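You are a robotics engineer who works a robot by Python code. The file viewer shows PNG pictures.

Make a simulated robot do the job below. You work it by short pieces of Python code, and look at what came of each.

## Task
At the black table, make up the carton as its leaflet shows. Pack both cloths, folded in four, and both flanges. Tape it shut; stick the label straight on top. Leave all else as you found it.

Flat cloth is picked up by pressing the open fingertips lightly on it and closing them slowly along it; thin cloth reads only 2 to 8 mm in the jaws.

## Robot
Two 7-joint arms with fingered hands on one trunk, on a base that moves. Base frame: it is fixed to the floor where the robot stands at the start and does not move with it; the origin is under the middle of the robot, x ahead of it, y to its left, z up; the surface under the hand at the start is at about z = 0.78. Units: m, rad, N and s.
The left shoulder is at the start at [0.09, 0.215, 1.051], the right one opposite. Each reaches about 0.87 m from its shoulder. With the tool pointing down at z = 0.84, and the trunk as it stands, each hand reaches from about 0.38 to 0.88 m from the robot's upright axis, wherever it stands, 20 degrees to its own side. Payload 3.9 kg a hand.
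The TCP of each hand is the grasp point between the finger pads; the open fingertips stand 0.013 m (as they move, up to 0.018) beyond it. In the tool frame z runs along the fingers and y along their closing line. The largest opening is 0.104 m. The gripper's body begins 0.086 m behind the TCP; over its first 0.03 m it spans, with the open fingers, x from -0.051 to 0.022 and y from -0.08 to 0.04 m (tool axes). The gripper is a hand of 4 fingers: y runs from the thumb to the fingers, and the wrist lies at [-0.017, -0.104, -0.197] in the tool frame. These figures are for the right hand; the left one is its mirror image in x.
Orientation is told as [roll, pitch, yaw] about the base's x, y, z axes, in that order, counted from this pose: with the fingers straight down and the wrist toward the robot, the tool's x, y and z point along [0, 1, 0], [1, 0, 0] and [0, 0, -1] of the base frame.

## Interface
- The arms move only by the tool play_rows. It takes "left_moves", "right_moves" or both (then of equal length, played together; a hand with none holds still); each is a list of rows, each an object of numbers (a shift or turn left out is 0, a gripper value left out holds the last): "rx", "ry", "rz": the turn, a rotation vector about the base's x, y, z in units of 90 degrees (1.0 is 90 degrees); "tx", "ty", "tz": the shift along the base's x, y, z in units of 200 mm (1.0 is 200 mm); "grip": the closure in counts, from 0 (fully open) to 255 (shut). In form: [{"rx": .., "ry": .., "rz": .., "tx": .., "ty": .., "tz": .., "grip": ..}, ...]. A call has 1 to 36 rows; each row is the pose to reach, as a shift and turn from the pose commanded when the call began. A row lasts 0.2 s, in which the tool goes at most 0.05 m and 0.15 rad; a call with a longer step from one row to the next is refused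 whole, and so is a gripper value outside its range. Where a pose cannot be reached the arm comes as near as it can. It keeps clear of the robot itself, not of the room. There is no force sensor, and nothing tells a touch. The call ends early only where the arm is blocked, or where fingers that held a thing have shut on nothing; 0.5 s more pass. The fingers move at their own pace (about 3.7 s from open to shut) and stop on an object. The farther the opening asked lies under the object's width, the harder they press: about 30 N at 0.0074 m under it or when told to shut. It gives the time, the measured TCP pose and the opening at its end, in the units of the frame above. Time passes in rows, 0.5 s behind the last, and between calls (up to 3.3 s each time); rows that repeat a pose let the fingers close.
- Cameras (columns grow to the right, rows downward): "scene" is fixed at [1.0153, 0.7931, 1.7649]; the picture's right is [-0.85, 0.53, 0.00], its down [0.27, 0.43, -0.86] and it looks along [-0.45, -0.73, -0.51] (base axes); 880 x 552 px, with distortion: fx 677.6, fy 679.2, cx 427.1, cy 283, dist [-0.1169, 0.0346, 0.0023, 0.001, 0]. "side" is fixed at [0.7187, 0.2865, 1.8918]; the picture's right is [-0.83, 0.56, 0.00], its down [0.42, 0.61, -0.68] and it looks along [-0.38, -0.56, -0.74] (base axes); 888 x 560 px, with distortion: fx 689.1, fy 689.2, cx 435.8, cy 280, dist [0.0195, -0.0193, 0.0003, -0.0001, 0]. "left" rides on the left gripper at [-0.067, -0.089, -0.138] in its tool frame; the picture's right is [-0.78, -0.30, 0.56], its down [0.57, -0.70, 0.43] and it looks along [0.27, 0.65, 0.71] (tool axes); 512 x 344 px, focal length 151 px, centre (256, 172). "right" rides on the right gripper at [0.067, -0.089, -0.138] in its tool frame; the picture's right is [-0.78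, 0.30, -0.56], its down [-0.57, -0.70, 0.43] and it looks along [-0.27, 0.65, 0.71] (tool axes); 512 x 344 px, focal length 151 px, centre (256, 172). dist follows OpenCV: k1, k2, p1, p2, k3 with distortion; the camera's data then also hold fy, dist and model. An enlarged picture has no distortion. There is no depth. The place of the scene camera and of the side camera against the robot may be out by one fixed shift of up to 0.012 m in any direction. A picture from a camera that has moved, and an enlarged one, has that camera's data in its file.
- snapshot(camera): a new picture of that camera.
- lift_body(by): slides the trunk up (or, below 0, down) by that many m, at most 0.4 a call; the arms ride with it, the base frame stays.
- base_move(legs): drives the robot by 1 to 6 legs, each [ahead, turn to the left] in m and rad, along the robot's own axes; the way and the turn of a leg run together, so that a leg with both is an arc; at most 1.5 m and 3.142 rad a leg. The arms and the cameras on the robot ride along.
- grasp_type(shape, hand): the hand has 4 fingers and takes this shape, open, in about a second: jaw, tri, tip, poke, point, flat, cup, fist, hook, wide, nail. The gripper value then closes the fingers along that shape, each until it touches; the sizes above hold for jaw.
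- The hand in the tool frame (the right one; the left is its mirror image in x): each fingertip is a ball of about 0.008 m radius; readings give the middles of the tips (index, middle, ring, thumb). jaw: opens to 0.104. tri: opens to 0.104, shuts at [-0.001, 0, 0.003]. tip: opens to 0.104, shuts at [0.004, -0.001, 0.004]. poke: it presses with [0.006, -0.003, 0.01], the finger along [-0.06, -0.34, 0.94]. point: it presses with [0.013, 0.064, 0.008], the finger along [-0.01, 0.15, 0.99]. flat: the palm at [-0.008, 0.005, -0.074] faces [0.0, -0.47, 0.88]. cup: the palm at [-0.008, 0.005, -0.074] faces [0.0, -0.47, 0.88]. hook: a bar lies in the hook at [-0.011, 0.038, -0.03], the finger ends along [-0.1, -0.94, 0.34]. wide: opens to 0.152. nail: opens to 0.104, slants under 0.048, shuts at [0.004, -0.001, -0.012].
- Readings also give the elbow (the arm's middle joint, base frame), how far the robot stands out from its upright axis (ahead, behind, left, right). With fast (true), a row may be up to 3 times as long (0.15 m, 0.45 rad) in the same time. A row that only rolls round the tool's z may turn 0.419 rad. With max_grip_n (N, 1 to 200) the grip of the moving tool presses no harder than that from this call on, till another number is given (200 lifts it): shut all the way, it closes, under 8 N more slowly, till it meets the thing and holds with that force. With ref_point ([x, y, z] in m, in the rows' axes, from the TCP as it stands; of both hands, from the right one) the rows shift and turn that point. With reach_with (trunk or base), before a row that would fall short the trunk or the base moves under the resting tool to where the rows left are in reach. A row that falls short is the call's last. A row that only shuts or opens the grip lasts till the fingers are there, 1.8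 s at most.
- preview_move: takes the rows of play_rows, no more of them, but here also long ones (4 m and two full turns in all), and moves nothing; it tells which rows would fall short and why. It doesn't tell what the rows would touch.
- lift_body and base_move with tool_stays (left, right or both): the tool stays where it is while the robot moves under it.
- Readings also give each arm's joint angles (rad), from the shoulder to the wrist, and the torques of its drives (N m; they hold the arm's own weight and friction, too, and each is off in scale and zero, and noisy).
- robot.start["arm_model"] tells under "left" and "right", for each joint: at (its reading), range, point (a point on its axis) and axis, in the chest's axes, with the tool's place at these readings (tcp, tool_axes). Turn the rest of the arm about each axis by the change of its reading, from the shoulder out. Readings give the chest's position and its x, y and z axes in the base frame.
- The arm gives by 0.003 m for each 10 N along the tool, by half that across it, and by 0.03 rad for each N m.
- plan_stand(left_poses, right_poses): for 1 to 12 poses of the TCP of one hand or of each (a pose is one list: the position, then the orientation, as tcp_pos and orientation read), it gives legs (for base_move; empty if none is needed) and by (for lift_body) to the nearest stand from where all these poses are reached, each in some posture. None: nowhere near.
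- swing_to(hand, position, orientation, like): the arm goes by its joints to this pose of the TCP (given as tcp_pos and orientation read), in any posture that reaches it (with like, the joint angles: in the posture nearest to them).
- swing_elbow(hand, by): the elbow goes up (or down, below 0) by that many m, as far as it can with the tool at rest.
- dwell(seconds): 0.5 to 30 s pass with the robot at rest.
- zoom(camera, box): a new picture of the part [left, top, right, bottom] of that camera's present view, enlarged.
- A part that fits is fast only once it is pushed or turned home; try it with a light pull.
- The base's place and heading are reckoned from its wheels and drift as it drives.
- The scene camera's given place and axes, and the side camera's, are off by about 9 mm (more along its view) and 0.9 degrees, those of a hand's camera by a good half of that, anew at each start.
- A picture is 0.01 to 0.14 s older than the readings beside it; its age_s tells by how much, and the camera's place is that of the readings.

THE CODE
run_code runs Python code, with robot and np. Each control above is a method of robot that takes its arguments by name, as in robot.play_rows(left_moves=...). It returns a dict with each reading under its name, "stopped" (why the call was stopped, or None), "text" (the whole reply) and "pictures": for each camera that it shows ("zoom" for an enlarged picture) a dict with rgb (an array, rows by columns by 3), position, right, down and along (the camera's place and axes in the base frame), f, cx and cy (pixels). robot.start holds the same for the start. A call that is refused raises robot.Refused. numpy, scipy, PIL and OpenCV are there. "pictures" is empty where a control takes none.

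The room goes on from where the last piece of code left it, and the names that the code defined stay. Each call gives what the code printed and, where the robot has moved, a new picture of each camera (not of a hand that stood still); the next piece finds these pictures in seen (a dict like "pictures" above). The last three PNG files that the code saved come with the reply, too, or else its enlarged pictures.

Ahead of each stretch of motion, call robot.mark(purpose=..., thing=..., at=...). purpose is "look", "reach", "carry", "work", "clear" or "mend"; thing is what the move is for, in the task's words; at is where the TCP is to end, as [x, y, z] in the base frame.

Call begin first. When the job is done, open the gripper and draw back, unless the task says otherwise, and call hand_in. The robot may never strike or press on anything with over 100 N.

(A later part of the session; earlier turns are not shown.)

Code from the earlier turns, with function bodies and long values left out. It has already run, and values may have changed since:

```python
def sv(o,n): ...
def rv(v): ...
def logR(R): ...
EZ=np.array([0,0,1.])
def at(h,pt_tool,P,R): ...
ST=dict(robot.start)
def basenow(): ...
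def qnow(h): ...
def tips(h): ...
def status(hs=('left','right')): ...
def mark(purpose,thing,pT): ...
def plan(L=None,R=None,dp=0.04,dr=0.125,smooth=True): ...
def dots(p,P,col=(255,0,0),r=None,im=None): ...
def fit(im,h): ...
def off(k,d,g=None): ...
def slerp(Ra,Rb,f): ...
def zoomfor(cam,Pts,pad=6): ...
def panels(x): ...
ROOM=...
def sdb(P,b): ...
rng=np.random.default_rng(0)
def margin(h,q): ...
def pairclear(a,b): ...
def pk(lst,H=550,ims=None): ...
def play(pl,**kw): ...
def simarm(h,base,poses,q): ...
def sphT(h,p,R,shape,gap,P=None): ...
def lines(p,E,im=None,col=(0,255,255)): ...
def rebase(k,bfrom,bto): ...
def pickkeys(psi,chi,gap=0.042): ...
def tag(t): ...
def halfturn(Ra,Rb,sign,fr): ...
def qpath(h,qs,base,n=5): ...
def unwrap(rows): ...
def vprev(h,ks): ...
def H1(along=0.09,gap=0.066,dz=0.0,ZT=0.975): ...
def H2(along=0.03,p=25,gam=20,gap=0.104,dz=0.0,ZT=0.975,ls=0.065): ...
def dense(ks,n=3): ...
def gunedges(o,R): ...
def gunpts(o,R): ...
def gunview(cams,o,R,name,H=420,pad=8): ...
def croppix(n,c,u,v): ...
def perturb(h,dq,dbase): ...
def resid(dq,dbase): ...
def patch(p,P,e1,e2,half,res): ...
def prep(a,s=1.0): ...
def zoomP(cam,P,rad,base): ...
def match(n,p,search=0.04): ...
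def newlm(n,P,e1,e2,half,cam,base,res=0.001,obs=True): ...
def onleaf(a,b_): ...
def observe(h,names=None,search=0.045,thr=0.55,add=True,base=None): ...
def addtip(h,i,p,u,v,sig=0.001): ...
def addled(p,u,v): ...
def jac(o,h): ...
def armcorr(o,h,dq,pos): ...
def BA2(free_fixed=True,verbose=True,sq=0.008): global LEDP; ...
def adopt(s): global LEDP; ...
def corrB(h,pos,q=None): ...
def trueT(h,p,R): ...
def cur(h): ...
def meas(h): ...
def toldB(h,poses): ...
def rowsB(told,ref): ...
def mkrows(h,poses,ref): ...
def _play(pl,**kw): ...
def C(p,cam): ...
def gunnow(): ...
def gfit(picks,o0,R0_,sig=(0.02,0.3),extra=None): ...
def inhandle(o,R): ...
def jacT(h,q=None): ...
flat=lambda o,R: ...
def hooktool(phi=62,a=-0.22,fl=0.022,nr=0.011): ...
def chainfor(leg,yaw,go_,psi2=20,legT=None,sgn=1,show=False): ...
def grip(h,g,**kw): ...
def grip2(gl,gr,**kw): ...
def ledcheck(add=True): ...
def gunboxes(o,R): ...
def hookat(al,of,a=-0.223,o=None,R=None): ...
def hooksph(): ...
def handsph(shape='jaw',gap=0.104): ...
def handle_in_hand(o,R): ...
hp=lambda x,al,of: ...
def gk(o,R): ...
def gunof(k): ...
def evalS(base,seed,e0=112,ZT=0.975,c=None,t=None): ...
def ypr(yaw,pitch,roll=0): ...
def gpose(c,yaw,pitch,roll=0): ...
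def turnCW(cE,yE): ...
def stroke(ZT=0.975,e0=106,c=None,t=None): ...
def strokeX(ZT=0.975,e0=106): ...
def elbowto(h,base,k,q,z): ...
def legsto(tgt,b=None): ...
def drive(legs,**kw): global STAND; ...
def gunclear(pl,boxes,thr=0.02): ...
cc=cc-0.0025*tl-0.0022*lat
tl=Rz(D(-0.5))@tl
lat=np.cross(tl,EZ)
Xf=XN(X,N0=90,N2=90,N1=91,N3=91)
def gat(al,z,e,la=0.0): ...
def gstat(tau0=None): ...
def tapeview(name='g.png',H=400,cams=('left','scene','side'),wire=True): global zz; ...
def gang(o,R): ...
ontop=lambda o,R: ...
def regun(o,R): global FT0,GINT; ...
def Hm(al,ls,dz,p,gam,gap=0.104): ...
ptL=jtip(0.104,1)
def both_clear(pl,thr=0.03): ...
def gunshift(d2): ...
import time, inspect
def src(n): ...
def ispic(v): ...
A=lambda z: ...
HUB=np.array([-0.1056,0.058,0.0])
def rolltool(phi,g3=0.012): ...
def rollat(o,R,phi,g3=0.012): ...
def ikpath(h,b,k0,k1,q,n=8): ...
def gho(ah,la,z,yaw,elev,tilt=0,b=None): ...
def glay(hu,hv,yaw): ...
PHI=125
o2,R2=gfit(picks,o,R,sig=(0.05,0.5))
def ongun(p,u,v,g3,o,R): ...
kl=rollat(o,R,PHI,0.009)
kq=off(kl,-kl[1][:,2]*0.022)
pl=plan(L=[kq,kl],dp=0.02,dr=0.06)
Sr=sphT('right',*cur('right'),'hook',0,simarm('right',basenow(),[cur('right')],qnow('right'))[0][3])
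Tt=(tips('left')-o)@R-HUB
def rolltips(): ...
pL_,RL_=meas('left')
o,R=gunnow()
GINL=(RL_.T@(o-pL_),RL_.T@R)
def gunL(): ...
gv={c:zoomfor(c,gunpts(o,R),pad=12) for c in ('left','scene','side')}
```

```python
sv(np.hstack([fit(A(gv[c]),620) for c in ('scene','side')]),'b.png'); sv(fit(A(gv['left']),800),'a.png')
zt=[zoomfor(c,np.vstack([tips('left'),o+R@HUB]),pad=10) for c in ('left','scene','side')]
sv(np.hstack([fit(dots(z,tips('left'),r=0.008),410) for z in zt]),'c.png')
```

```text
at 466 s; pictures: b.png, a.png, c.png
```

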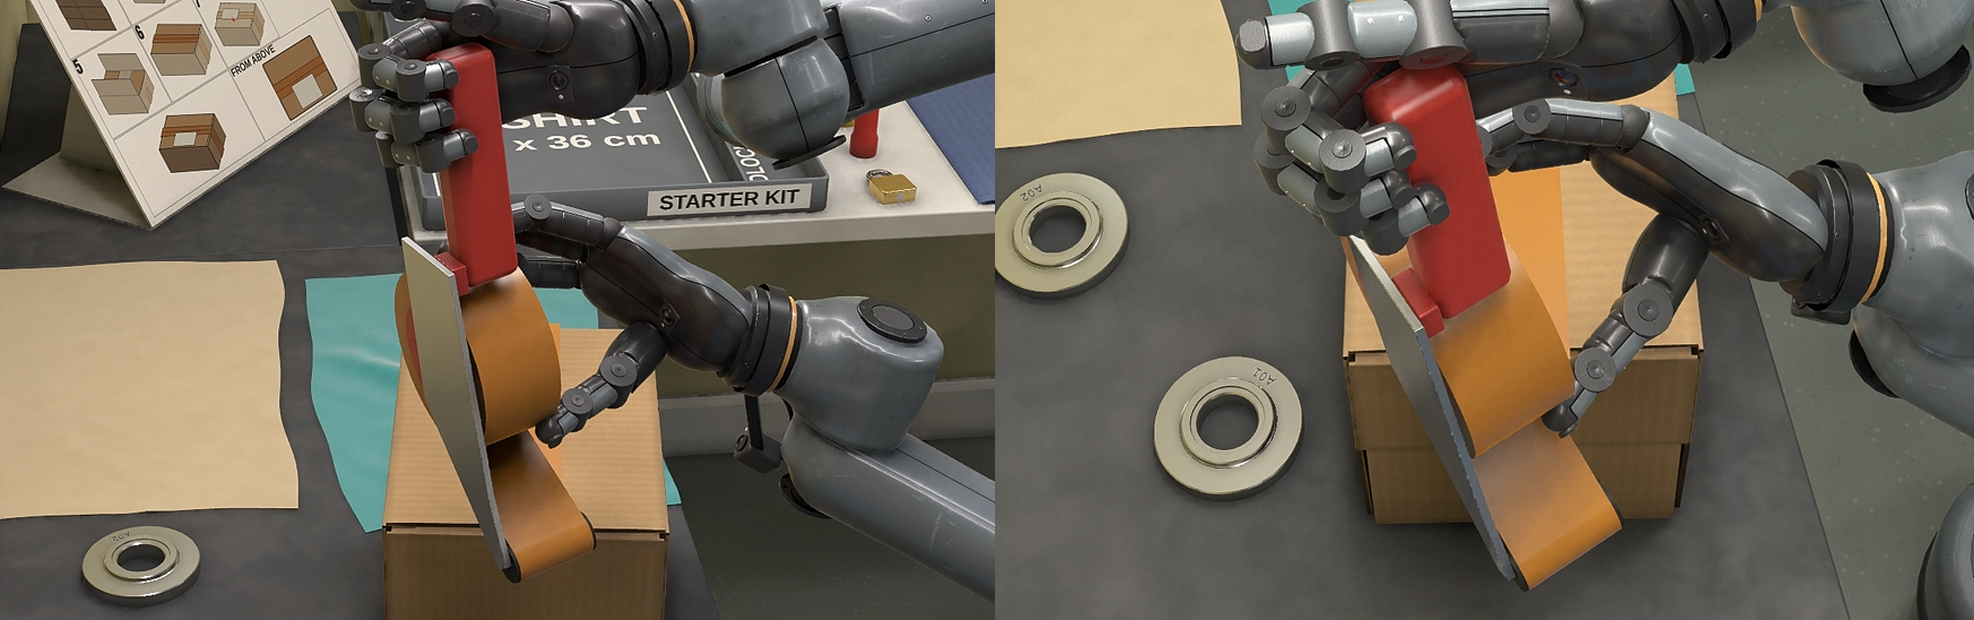

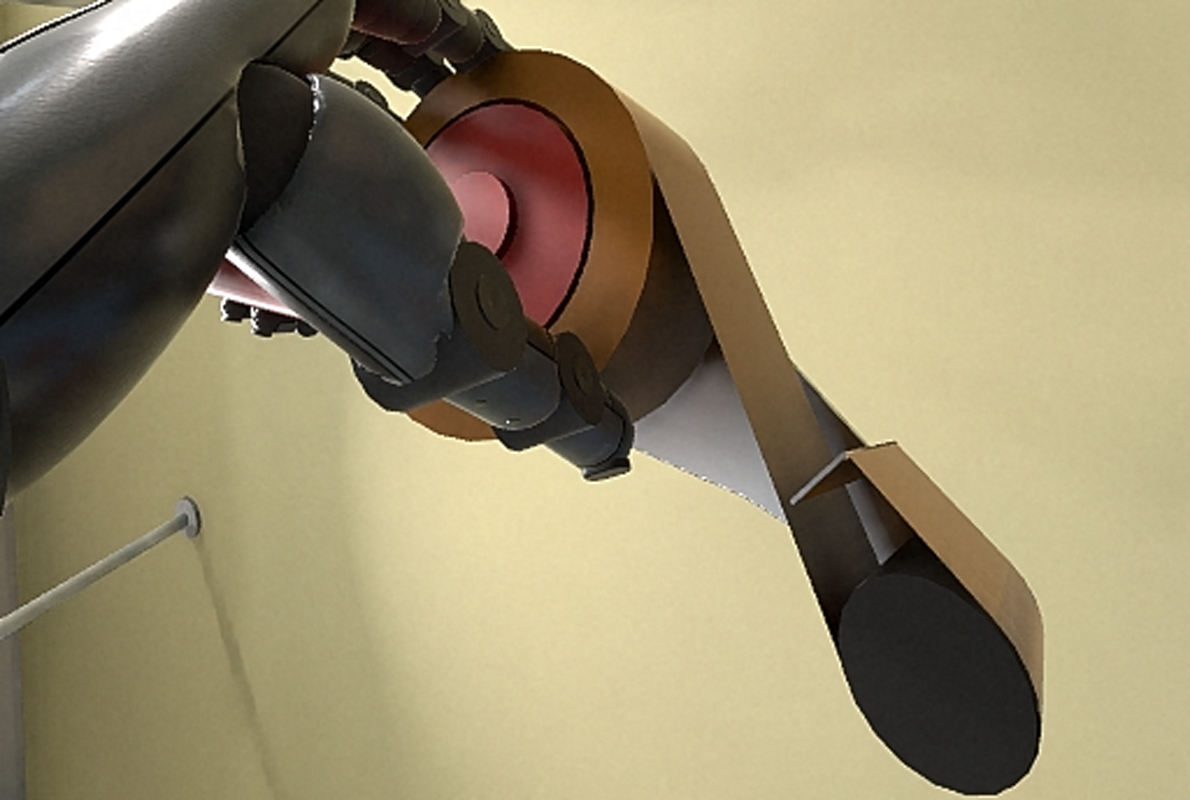

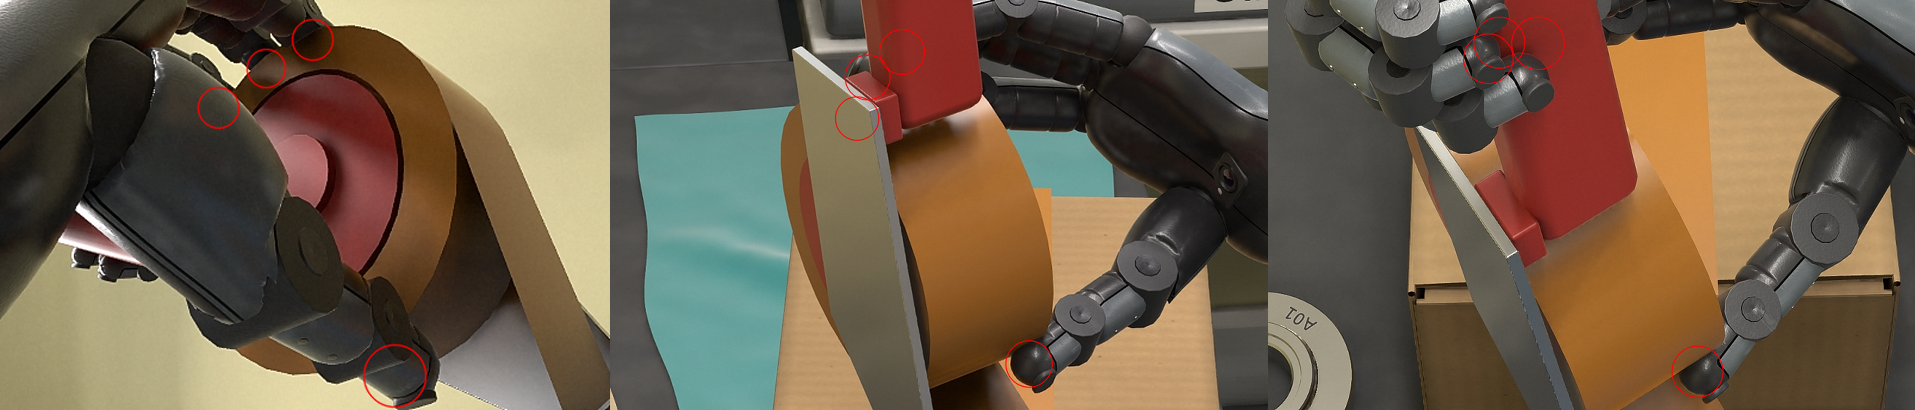

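```python
r=grip('right',255,max_grip_n=200)
status(); rolltips(); o,R=gunnow(); handle_in_hand(o,R)
gv={c:zoomfor(c,gunpts(o,R),pad=12) for c in ('left','scene','side')}
sv(np.hstack([fit(lines(gv[c],gunedges(o,R)),400) for c in gv]),'a.png')
zt=[zoomfor(c,np.vstack([tips('left'),o+R@HUB]),pad=10) for c in ('left','scene','side')]
sv(np.hstack([fit(dots(z,tips('left'),r=0.008),410) for z in zt]),'c.png')
```

```text
t 466.4 base [-0.166  0.023  0.207  1.251]
left tcp [0.4902 0.1222 1.1543] err [-0.4 -1.1 -0.5] mm [ 0.2  0.1 -0.4] gap 0.0998 q [ 0.5   0.23 -0.72  1.62 -1.2  -0.57  0.47] tau [16.91, -3.32, 7.03, 11.78, -1.43, -0.42, -0.48]
right tcp [0.5343 0.2128 1.3389] err [0.3 0.2 0.6] mm [ 0.3 -0.3  0.1] gap 0.0129 q [ 1.12  0.52 -0.76  1.67  0.08 -1.06  2.64] tau [17.83, 3.68, 8.64, 2.21, -1.13, -0.18, -0.23]
[[0.058, 106.78, 0.011], [0.06, 128.226, 0.011], [0.06, 151.861, 0.015], [0.06, -48.918, 0.014]]
  a -0.17 x -0.119 along 0.005 off 0.014
  a -0.20 x -0.089 along 0.002 off 0.012
  a -0.23 x -0.059 along -0.000 off 0.011
  a -0.26 x -0.029 along -0.002 off 0.009
  a -0.29 x 0.001 along -0.005 off 0.008
  g3 in (along,off) [-0.89 -0.45]
  tips [[0.008, 0.017, 0.031], [-0.012, 0.024, 0.031], [-0.03, 0.013, 0.031], [0.042, 0.056, 0.006]]
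at 466 s; pictures: scene, left, side, a.png, c.png
```

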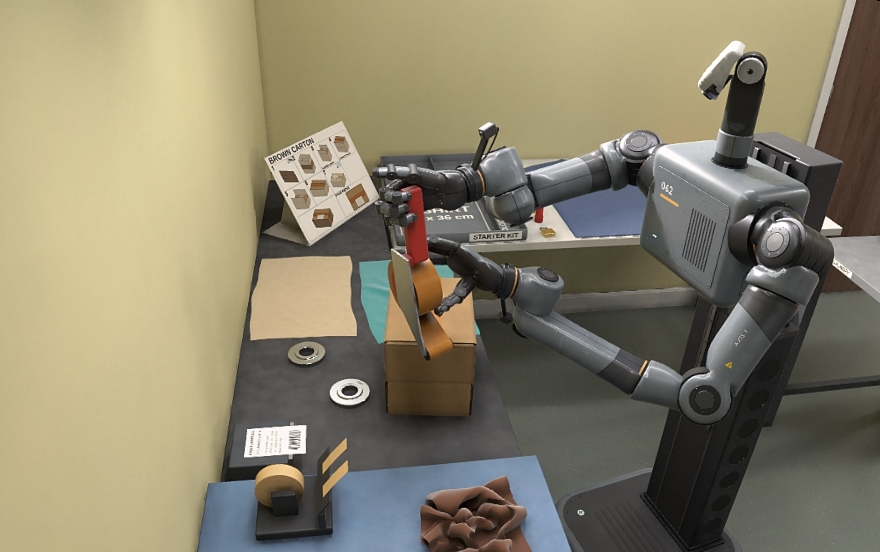

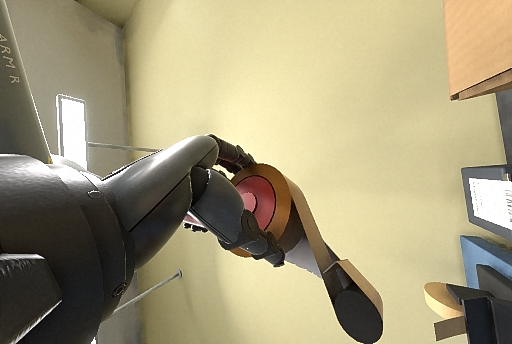

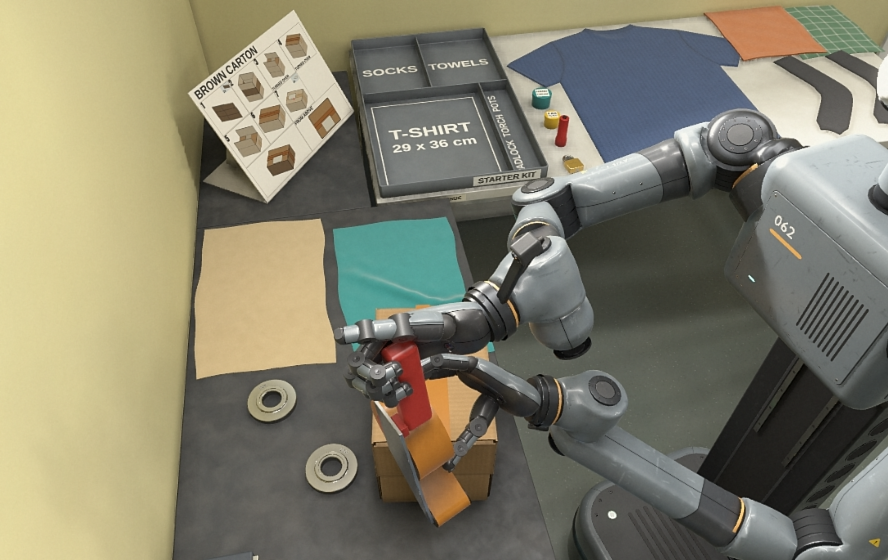

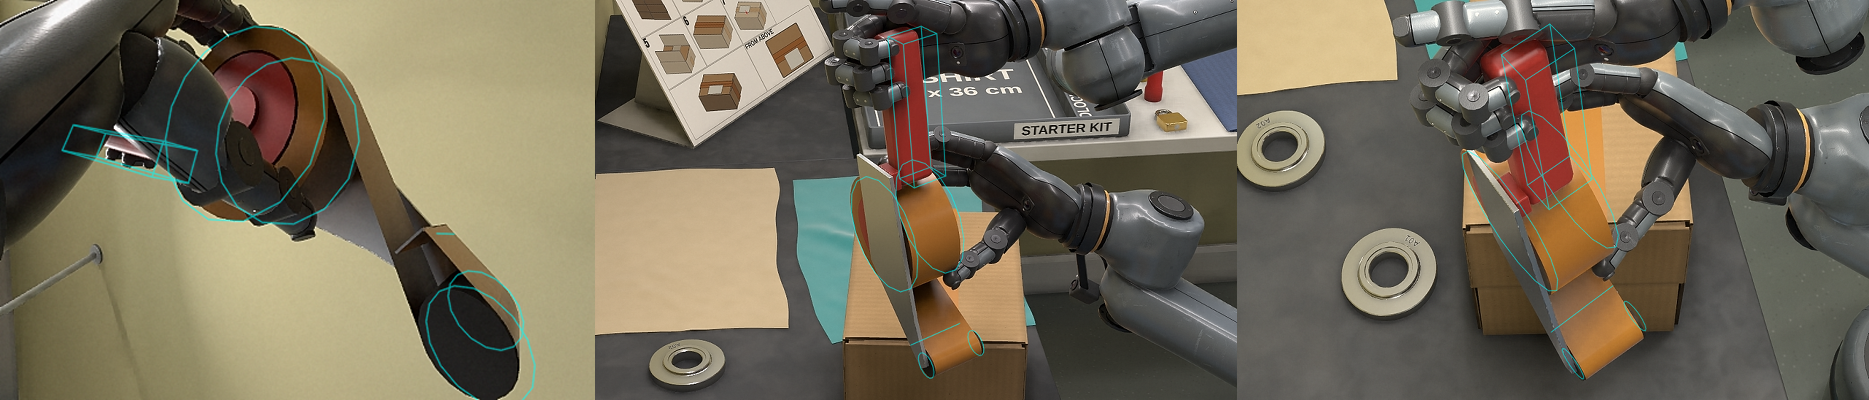

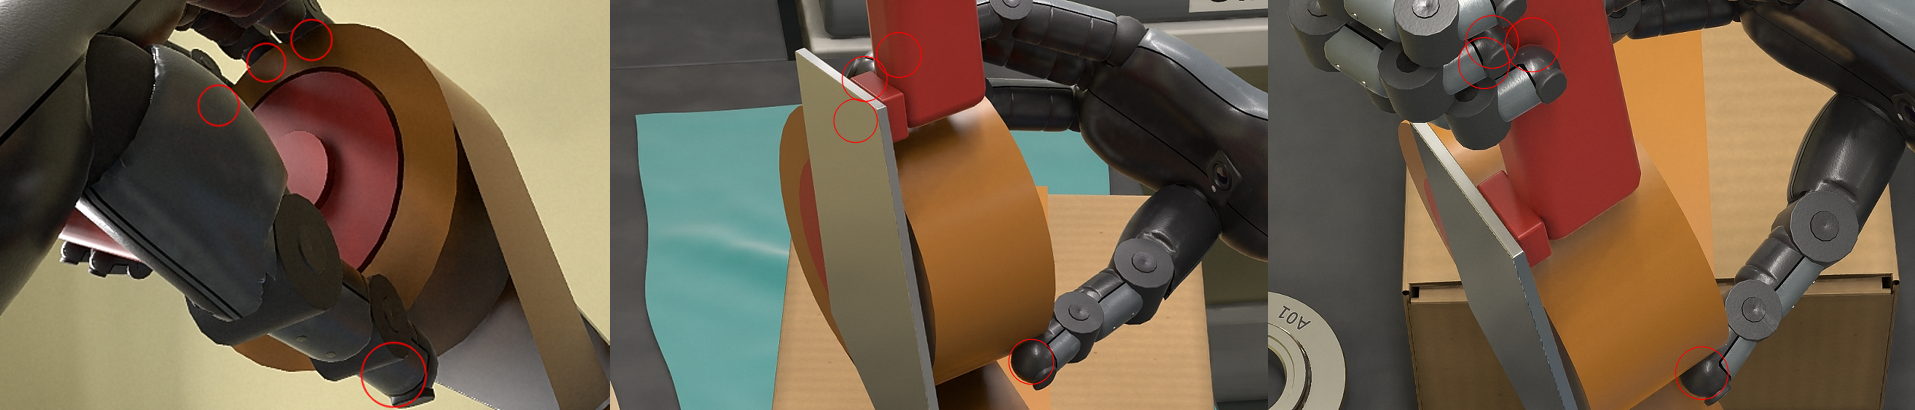

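```python
sv(np.hstack([fit(A(gv[c]),620) for c in ('scene','side')]),'b.png'); sv(fit(A(gv['left']),800),'a.png')
```

```text
at 466 s; pictures: b.png, a.png
```

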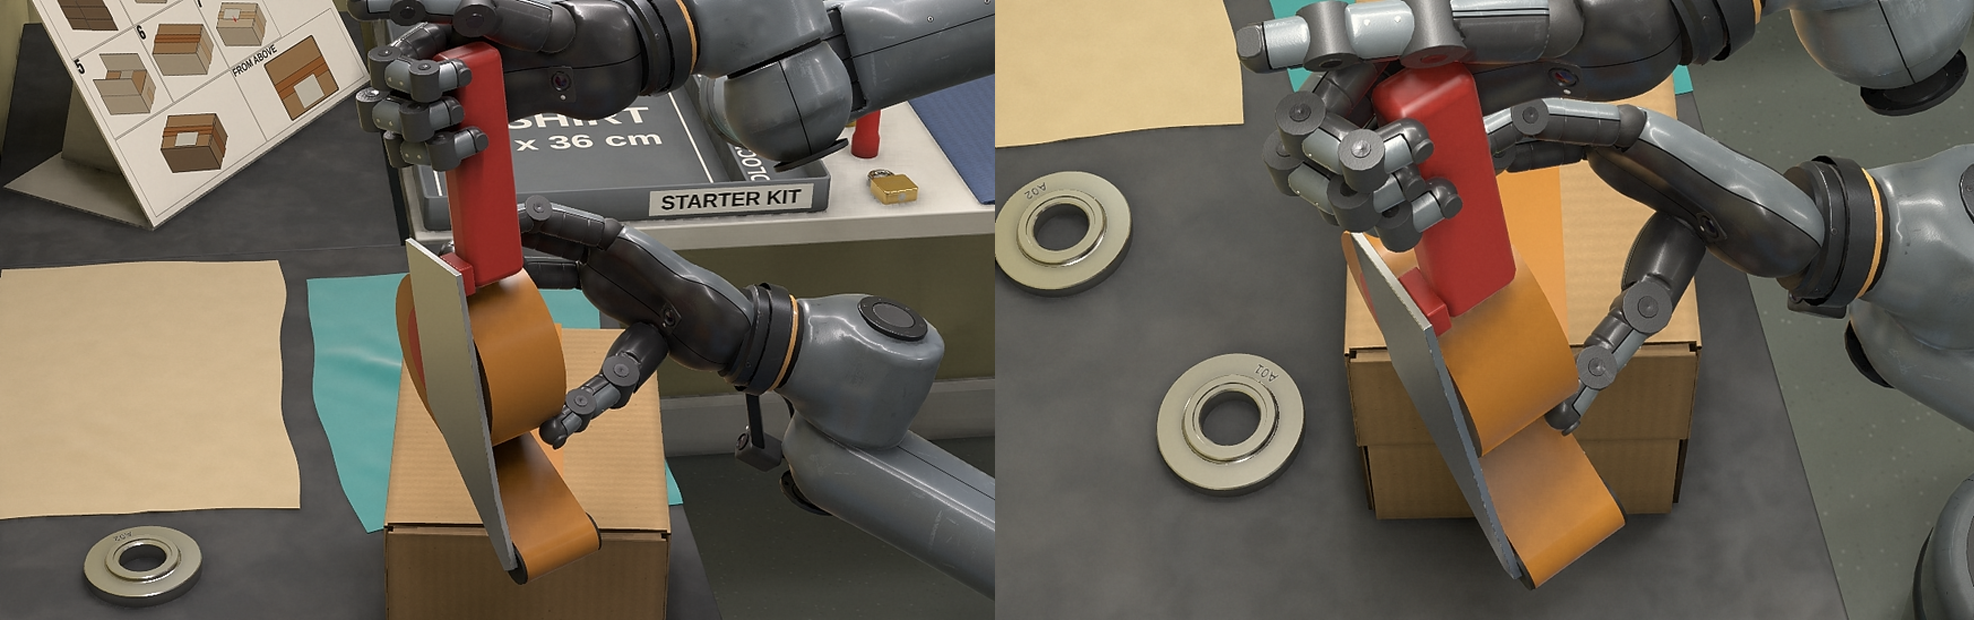

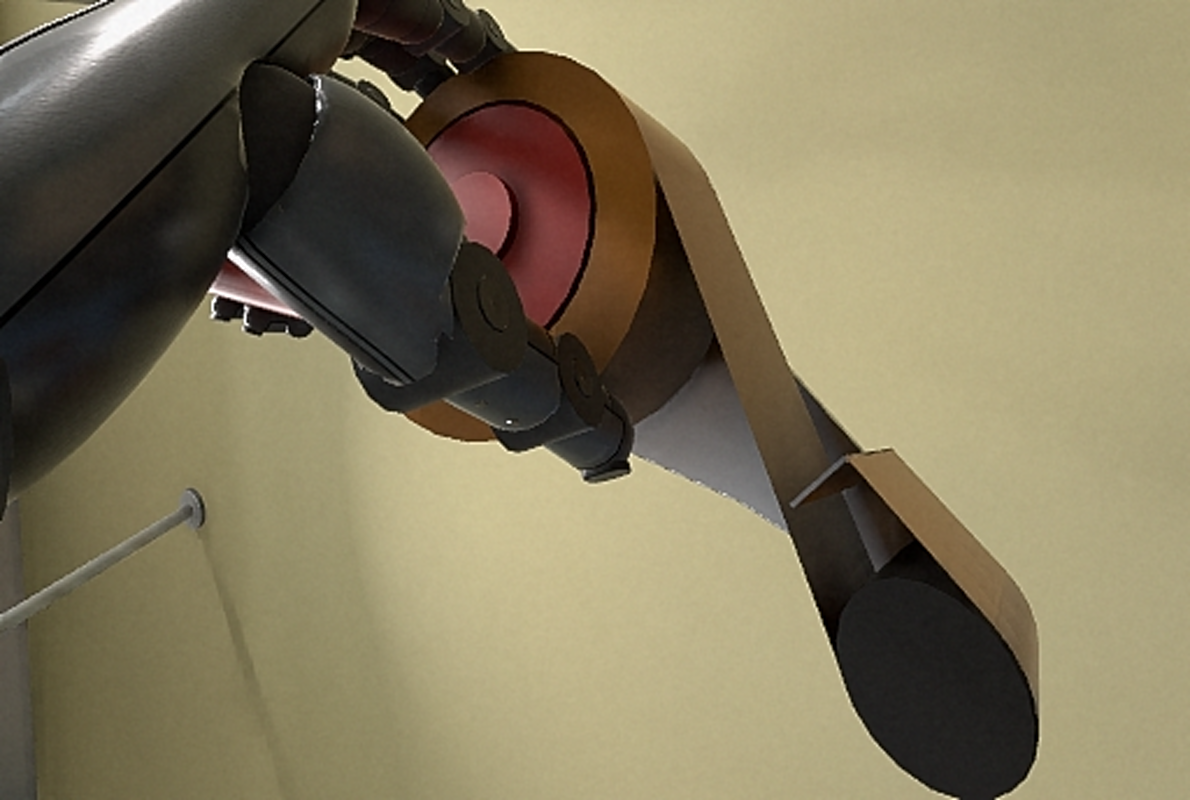

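```python
o,R=gunnow()
picks=pk([(481,213,'hub'),(936,690,'rol')],H=800,ims=[gv['left']])+pk([(409,240,'pT'),(458,276,'pL'),(1352,232,'pT'),(1427,331,'pL'),(519,565,'rolF')],H=620,ims=[gv['scene'],gv['side']])
o2,R2=gfit(picks,o,R,sig=(0.05,0.5)); regun(o2,R2); handle_in_hand(o2,R2); rolltips()
pL_,RL_=meas('left'); GINL=(RL_.T@(o2-pL_),RL_.T@R2)
sv(np.hstack([fit(lines(gv[c],gunedges(o2,R2)),400) for c in gv]),'a.png')
k=off(cur('right'),R2[:,0]*0.04); both_clear(plan(R=[k]),thr=0.05)
Sl=sphT('left',*cur('left'),'jaw',0.10,simarm('left',basenow(),[cur('left')],qnow('left'))[0][3])
print(pairclear(sphT('right',*k,'hook',0,simarm('right',basenow(),[k],qnow('right'))[0][3]),Sl))
```

```text
res [-7.2  1.3  1.1  0.3 -2.5  4.1  1.1  0.7 -1.3 -0.3  0.9 -3.  -1.1 -1.1]
  a -0.17 x -0.119 along 0.012 off 0.013
  a -0.20 x -0.089 along 0.011 off 0.011
  a -0.23 x -0.059 along 0.010 off 0.009
  a -0.26 x -0.029 along 0.009 off 0.008
  a -0.29 x 0.001 along 0.009 off 0.006
  g3 in (along,off) [-0.92 -0.39]
  tips [[0.008, 0.017, 0.031], [-0.012, 0.024, 0.031], [-0.03, 0.013, 0.031], [0.042, 0.056, 0.006]]
[[0.056, 109.594, 0.009], [0.059, 131.379, 0.011], [0.059, 154.865, 0.016], [0.06, -48.961, 0.017]]
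R-L ['0 -30 gun/th']
(np.float64(0.03506314278122867), 'arm', 'arm')
at 466 s; pictures: a.png
```

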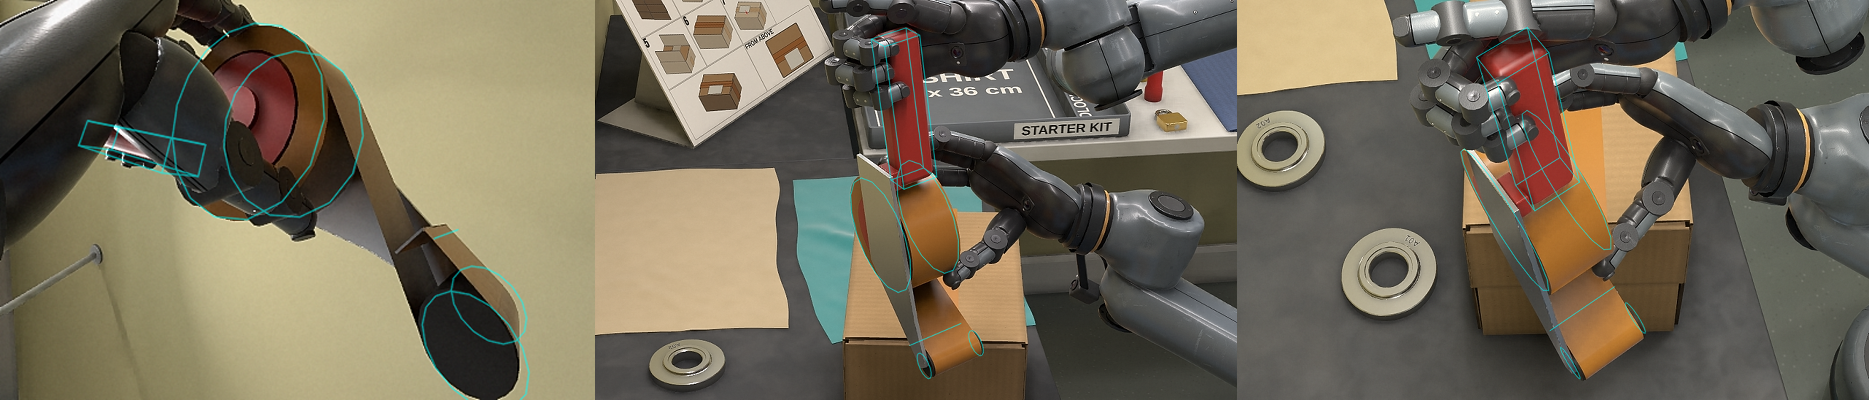

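```python
o,R=gunL(); kR0=cur('right')
k=off(kR0,R[:,0]*0.018,255)
mark('mend','tape gun: slide the hand down the handle',off(kR0,R[:,0]*0.04)[0])
pl=plan(R=[k],dp=0.005); pl['right']=[kR0+(255,)]*2+pl['right']
play(pl,max_grip_n=5)
status(); o,R=gunL(); handle_in_hand(o,R); print(ST['left_fingertips'])
gv={c:zoomfor(c,gunpts(o,R),pad=12) for c in ('left','scene','side')}
sv(np.hstack([fit(lines(gv[c],gunedges(o,R)),400) for c in gv]),'a.png')
```

```text
t 468.3 base [-0.166  0.023  0.207  1.251]
left tcp [0.4895 0.1209 1.1485] err [-1.2 -2.4 -6.3] mm [ 0.4  0.4 -0.4] gap 0.099 q [ 0.49  0.23 -0.72  1.62 -1.21 -0.57  0.48] tau [22.86, -3.34, 11.39, 16.75, -2.46, -0.86, -0.56]
right tcp [0.5308 0.2157 1.3261] err [-1.   1.9  6.1] mm [-0.7 -0.4  0.5] gap 0.0112 q [ 1.1   0.52 -0.77  1.68  0.06 -1.06  2.63] tau [9.51, 3.5, 4.41, 0.54, 0.56, -1.52, 0.04]
  a -0.17 x -0.112 along 0.014 off 0.010
  a -0.20 x -0.082 along 0.013 off 0.008
  a -0.23 x -0.053 along 0.012 off 0.006
  a -0.26 x -0.023 along 0.012 off 0.004
  a -0.29 x 0.007 along 0.011 off 0.002
  g3 in (along,off) [-0.92 -0.38]
  tips [[0.008, 0.013, 0.032], [-0.011, 0.021, 0.033], [-0.03, 0.011, 0.031], [0.04, 0.055, 0.006]]
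[[-0.0111, 0.0545, 0.004], [0.0104, 0.0591, 0.0036], [0.0336, 0.0512, 0.0005], [-0.0053, -0.0597, 0.0004]]
at 468 s; pictures: scene, right, left, side, a.png
```

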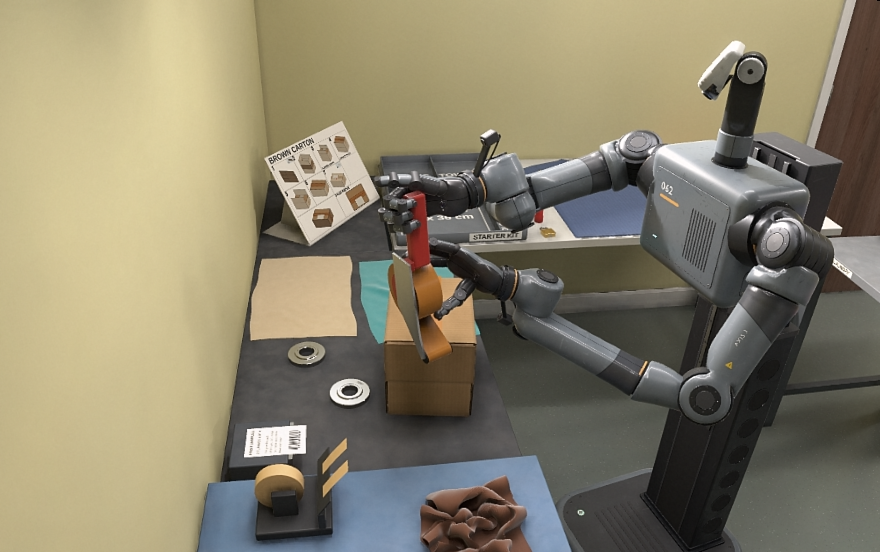

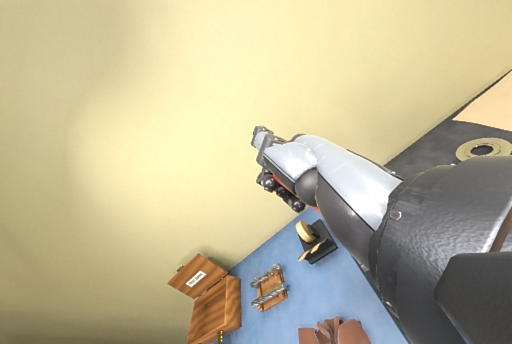

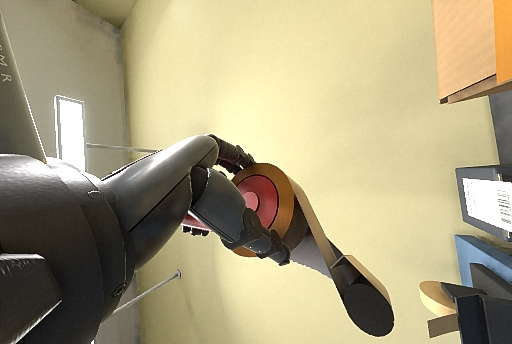

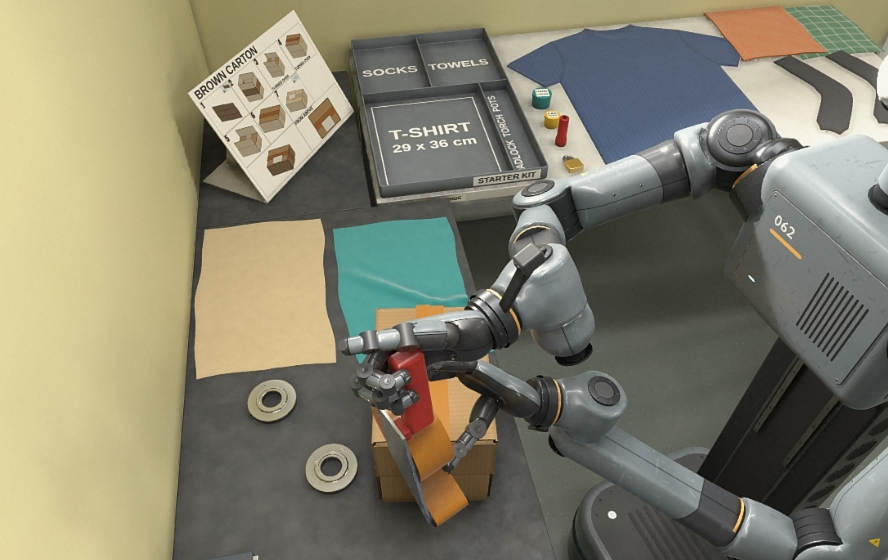

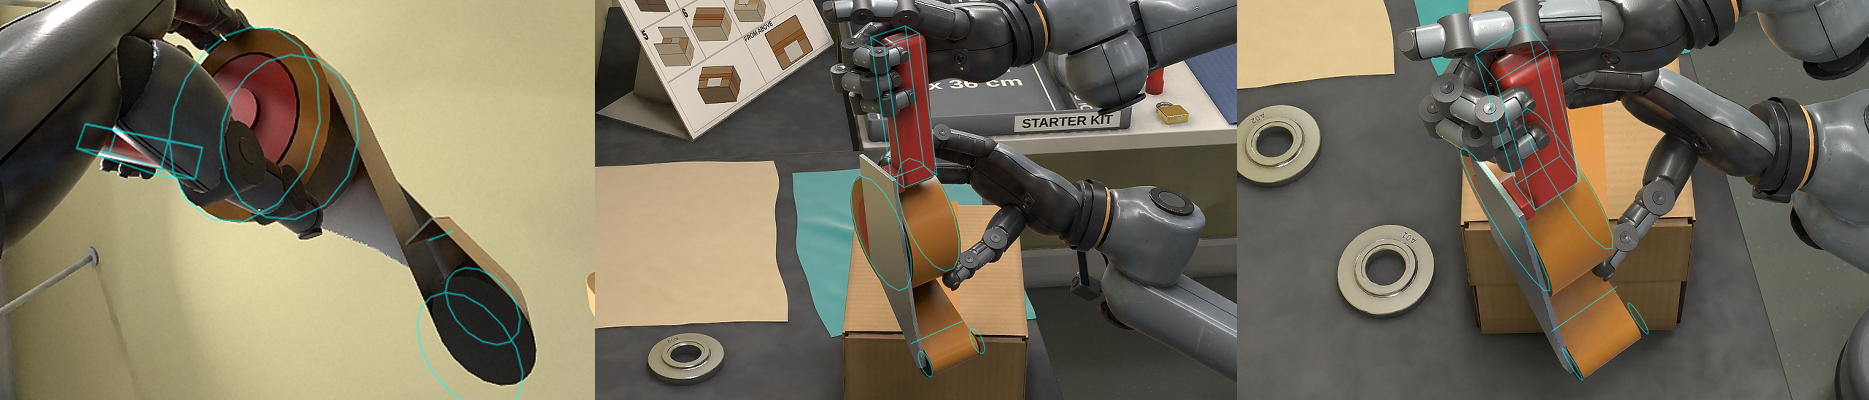

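```python
k=off(cur('right'),-R[:,0]*0.012,255)
pl=plan(R=[k],dp=0.005); pl['right']+= [pl['right'][-1]]*4
play(pl,max_grip_n=200)
status(); o,R=gunL(); handle_in_hand(o,R); print(ST['left_fingertips'])
gv={c:zoomfor(c,gunpts(o,R),pad=12) for c in ('left','scene','side')}
sv(np.hstack([fit(A(gv[c]),620) for c in ('scene','side')]),'b.png'); sv(fit(A(gv['left']),800),'a.png')
```

```text
t 470.2 base [-0.166  0.023  0.207  1.251]
left tcp [0.4899 0.1219 1.153 ] err [-0.7 -1.3 -1.8] mm [0.7 0.3 0.1] gap 0.099 q [ 0.5   0.23 -0.72  1.62 -1.19 -0.58  0.45] tau [18.09, -3.99, 7.85, 13.13, -1.36, -0.32, -0.19]
right tcp [0.5331 0.2143 1.3329] err [0.  0.7 1.5] mm [-0.  -0.4 -0.2] gap 0.0073 q [ 1.11  0.52 -0.78  1.68  0.06 -1.07  2.65] tau [15.72, 3.4, 8.16, 2.14, -0.66, -0.28, -0.05]
  a -0.17 x -0.114 along 0.012 off 0.011
  a -0.20 x -0.084 along 0.011 off 0.009
  a -0.23 x -0.054 along 0.011 off 0.007
  a -0.26 x -0.024 along 0.010 off 0.005
  a -0.29 x 0.006 along 0.009 off 0.003
  g3 in (along,off) [-0.91 -0.4 ]
  tips [[0.008, 0.006, 0.029], [-0.011, 0.018, 0.032], [-0.03, 0.006, 0.029], [0.05, 0.053, 0.009]]
[[-0.0125, 0.0547, 0.0039], [0.0112, 0.0582, 0.0027], [0.0336, 0.0512, 0.0005], [-0.0043, -0.061, 0.0013]]
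at 470 s; pictures: scene, right, left, side, b.png, a.png
```

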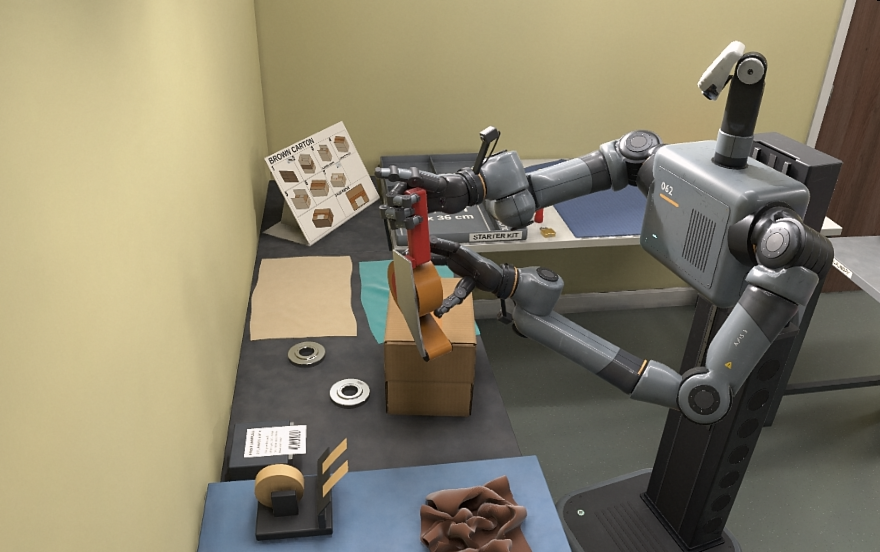

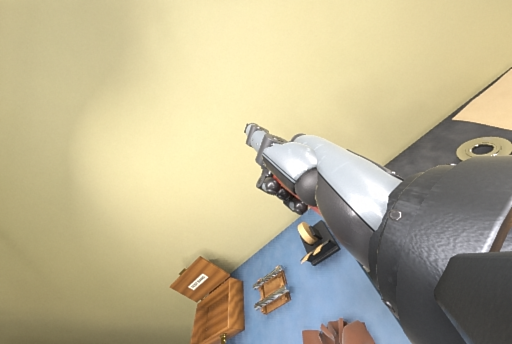

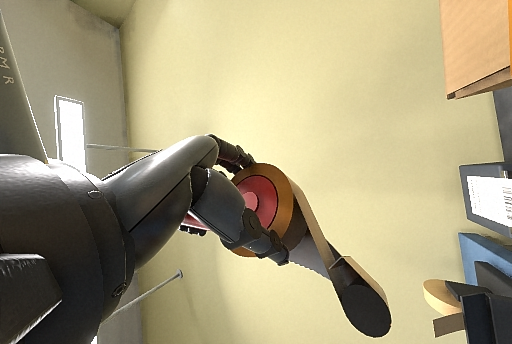

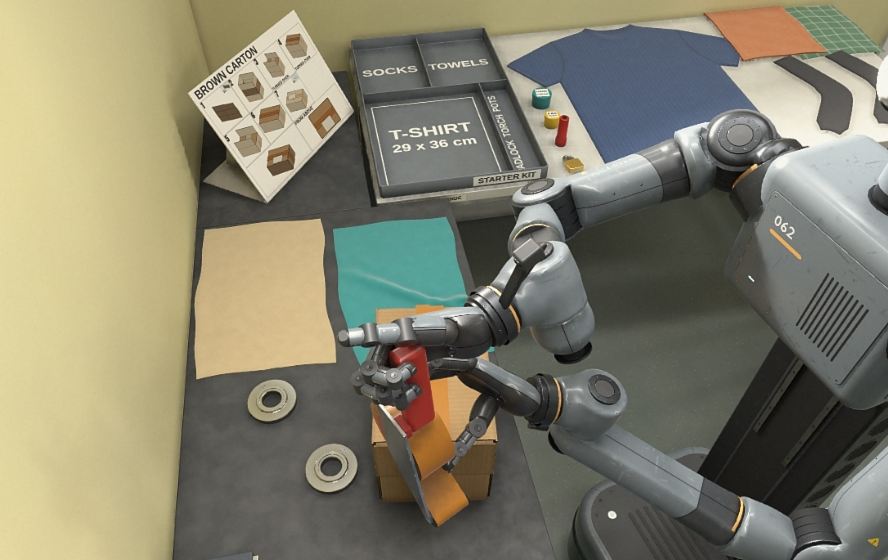

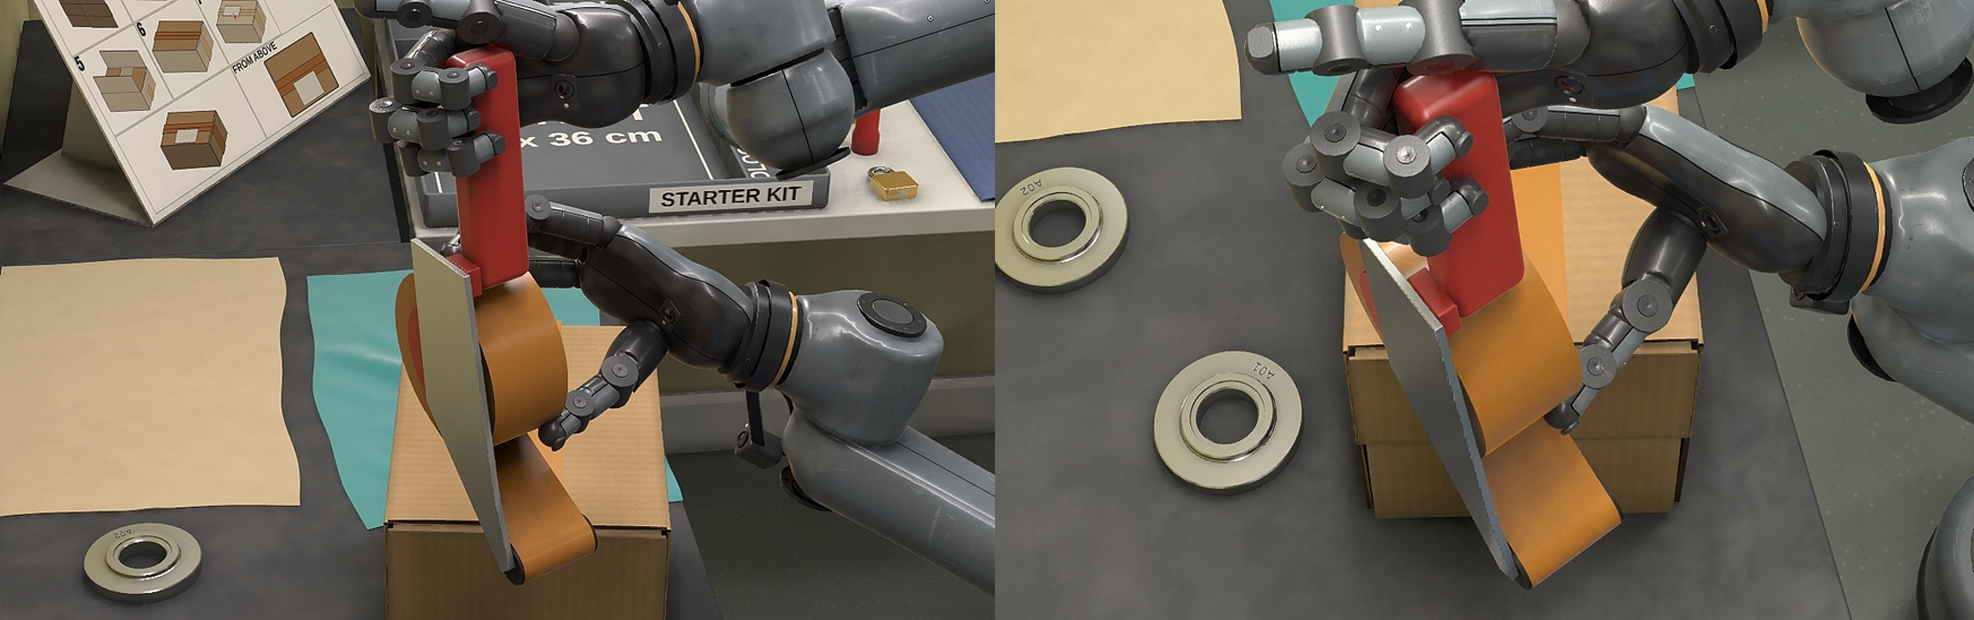

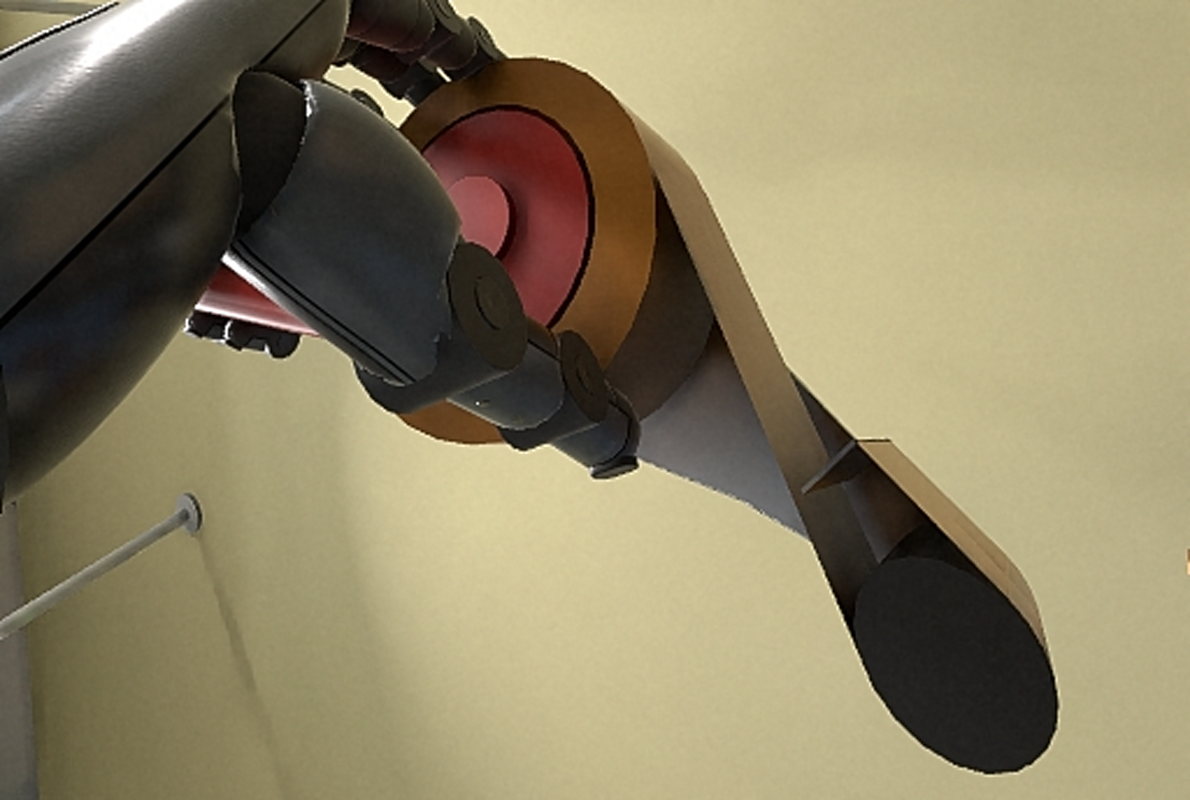

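```python
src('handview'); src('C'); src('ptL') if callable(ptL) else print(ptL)
def camof(h,k):
    s=-1 if h=='left' else 1; m=np.array([s,1,1.0])
    pos=k[0]+k[1]@(np.array([0.067,-0.089,-0.138])*m); al=k[1]@(np.array([-0.27,0.65,0.71])*m)
    ri=k[1]@np.array([-0.78,0.30*s,-0.56*s]); dn=k[1]@np.array([-0.57*s,-0.70,0.43]); return pos,ri,dn,al
def campix(h,k,P):
    pos,ri,dn,al=camof(h,k); d=np.atleast_2d(P)-pos; return np.c_[256+151*(d@ri)/(d@al),172+151*(d@dn)/(d@al)]
Wr=cc-tl*0.1317+EZ*0.945
for al,ls,dz,p_,gam in [(-0.12,0.12,0.05,25,10),(-0.14,0.12,0.06,25,15),(-0.10,0.12,0.06,25,-10),(-0.08,0.12,0.06,25,-25),(-0.1,0.11,0.08,15,0),(-0.15,0.13,0.08,15,20)]:
    w=Hm(al,ls,dz,p_,gam); k=at('left',ptL,w[0],w[1]); pos=camof('left',k)[0]; d=pos-Wr
    r_=ikpath('left',basenow(),cur('left'),k,qnow('left'),6)[-1]
    print(al,ls,dz,p_,gam,'cam',np.round([(pos-cc)@tl,(pos-cc)@lat,pos[2]],3),'graze %.0f'%np.degrees(np.arcsin(-d@tl/np.linalg.norm(d))),np.round(campix('left',k,Wr)),'ik %.3f m %.2f'%(r_[1],margin('left',r_[0])),np.round(r_[0],1))
```

```text
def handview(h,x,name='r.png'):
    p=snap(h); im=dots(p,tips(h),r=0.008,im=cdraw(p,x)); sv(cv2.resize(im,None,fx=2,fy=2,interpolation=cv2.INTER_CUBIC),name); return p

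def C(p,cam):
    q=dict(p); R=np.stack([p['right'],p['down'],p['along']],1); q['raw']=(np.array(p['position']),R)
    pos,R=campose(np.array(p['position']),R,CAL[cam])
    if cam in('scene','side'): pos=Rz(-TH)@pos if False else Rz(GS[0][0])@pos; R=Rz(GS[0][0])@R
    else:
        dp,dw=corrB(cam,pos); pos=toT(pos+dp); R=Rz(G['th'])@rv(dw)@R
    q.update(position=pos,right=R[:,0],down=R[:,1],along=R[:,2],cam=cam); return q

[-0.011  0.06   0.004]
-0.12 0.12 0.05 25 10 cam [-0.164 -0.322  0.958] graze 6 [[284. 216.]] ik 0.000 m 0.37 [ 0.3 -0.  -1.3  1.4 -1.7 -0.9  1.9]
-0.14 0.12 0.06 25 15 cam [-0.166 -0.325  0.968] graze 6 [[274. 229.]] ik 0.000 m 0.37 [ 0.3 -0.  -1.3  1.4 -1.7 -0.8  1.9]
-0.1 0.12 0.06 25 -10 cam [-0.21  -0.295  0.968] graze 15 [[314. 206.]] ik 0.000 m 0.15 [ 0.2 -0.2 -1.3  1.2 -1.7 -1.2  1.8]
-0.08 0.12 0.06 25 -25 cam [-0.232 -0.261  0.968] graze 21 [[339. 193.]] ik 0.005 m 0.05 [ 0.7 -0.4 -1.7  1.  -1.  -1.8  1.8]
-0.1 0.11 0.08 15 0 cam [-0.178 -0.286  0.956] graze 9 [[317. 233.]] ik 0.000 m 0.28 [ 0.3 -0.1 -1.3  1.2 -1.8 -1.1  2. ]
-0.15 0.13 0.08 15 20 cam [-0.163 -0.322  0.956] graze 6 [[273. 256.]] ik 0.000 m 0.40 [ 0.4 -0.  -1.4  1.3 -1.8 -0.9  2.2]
at 470 s; pictures: none, as the robot has not moved
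```

```python
kH2=at('left',ptL,*Hm(0.025,0.066,0.02,25,35)[:2]); res=[]; t0_=time.time()
Sr=sphT('right',*cur('right'),'hook',0,simarm('right',basenow(),[cur('right')],qnow('right'))[0][3]); BX=panels(Xf)+ROOM
while time.time()-t0_<40:
    R_=rv(rng.normal(0,0.35,3))@slerp(cur('left')[1],kH2[1],rng.uniform(0,1)); p_=np.array([rng.uniform(0.25,0.45),rng.uniform(-0.2,0.0),rng.uniform(0.95,1.12)]); k=(p_,R_)
    pos,ri,dn,al=camof('left',k); d=pos-Wr; gz_=np.degrees(np.arcsin(-d@tl/np.linalg.norm(d))); uv=campix('left',k,Wr)[0]
    if gz_<14 or -d@al<0.05 or not(305<uv[0]<490 and 25<uv[1]<320): continue
    cost=np.linalg.norm(p_-cur('left')[0])+np.linalg.norm(p_-kH2[0])+0.15*(np.linalg.norm(logR(R_@cur('left')[1].T))+np.linalg.norm(logR(R_@kH2[1].T)))
    if len(res)>8 and cost>sorted(r[0] for r in res)[8]: continue
    r_=ikpath('left',basenow(),cur('left'),k,qnow('left'),3)[-1]
    if r_[1]>0.001 or margin('left',r_[0])<0.2: continue
    S=sphT('left',*k,'jaw',0.104,r_[3]); c=min(min((sdb(S[0],b_)-S[1]).min() for b_ in BX),pairclear(S,Sr)[0])
    if c<0.03: continue
    res.append((cost,k,gz_,uv,c,r_[0]))
res.sort(key=lambda r:r[0])
for r in res[:6]: print(round(r[0],2),r[1][0],'z',np.round(r[1][1][:,2],2),'y',np.round(r[1][1][:,1],2),round(r[2]),np.round(r[3]),round(r[4]*1000),np.round(r[5],1))
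print(kH2[0],np.round(kH2[1][:,2],2),np.round(kH2[1][:,1],2),np.round(cur('left')[1][:,2],2),np.round(cur('left')[1][:,1],2))
```

```text
[ 0.3518 -0.025   0.9508] [ 0.65 -0.63 -0.42] [ 0.3  -0.29  0.91] [ 0.89  0.45 -0.05] [ 0.41 -0.75  0.52]
at 470 s; pictures: none, as the robot has not moved
```

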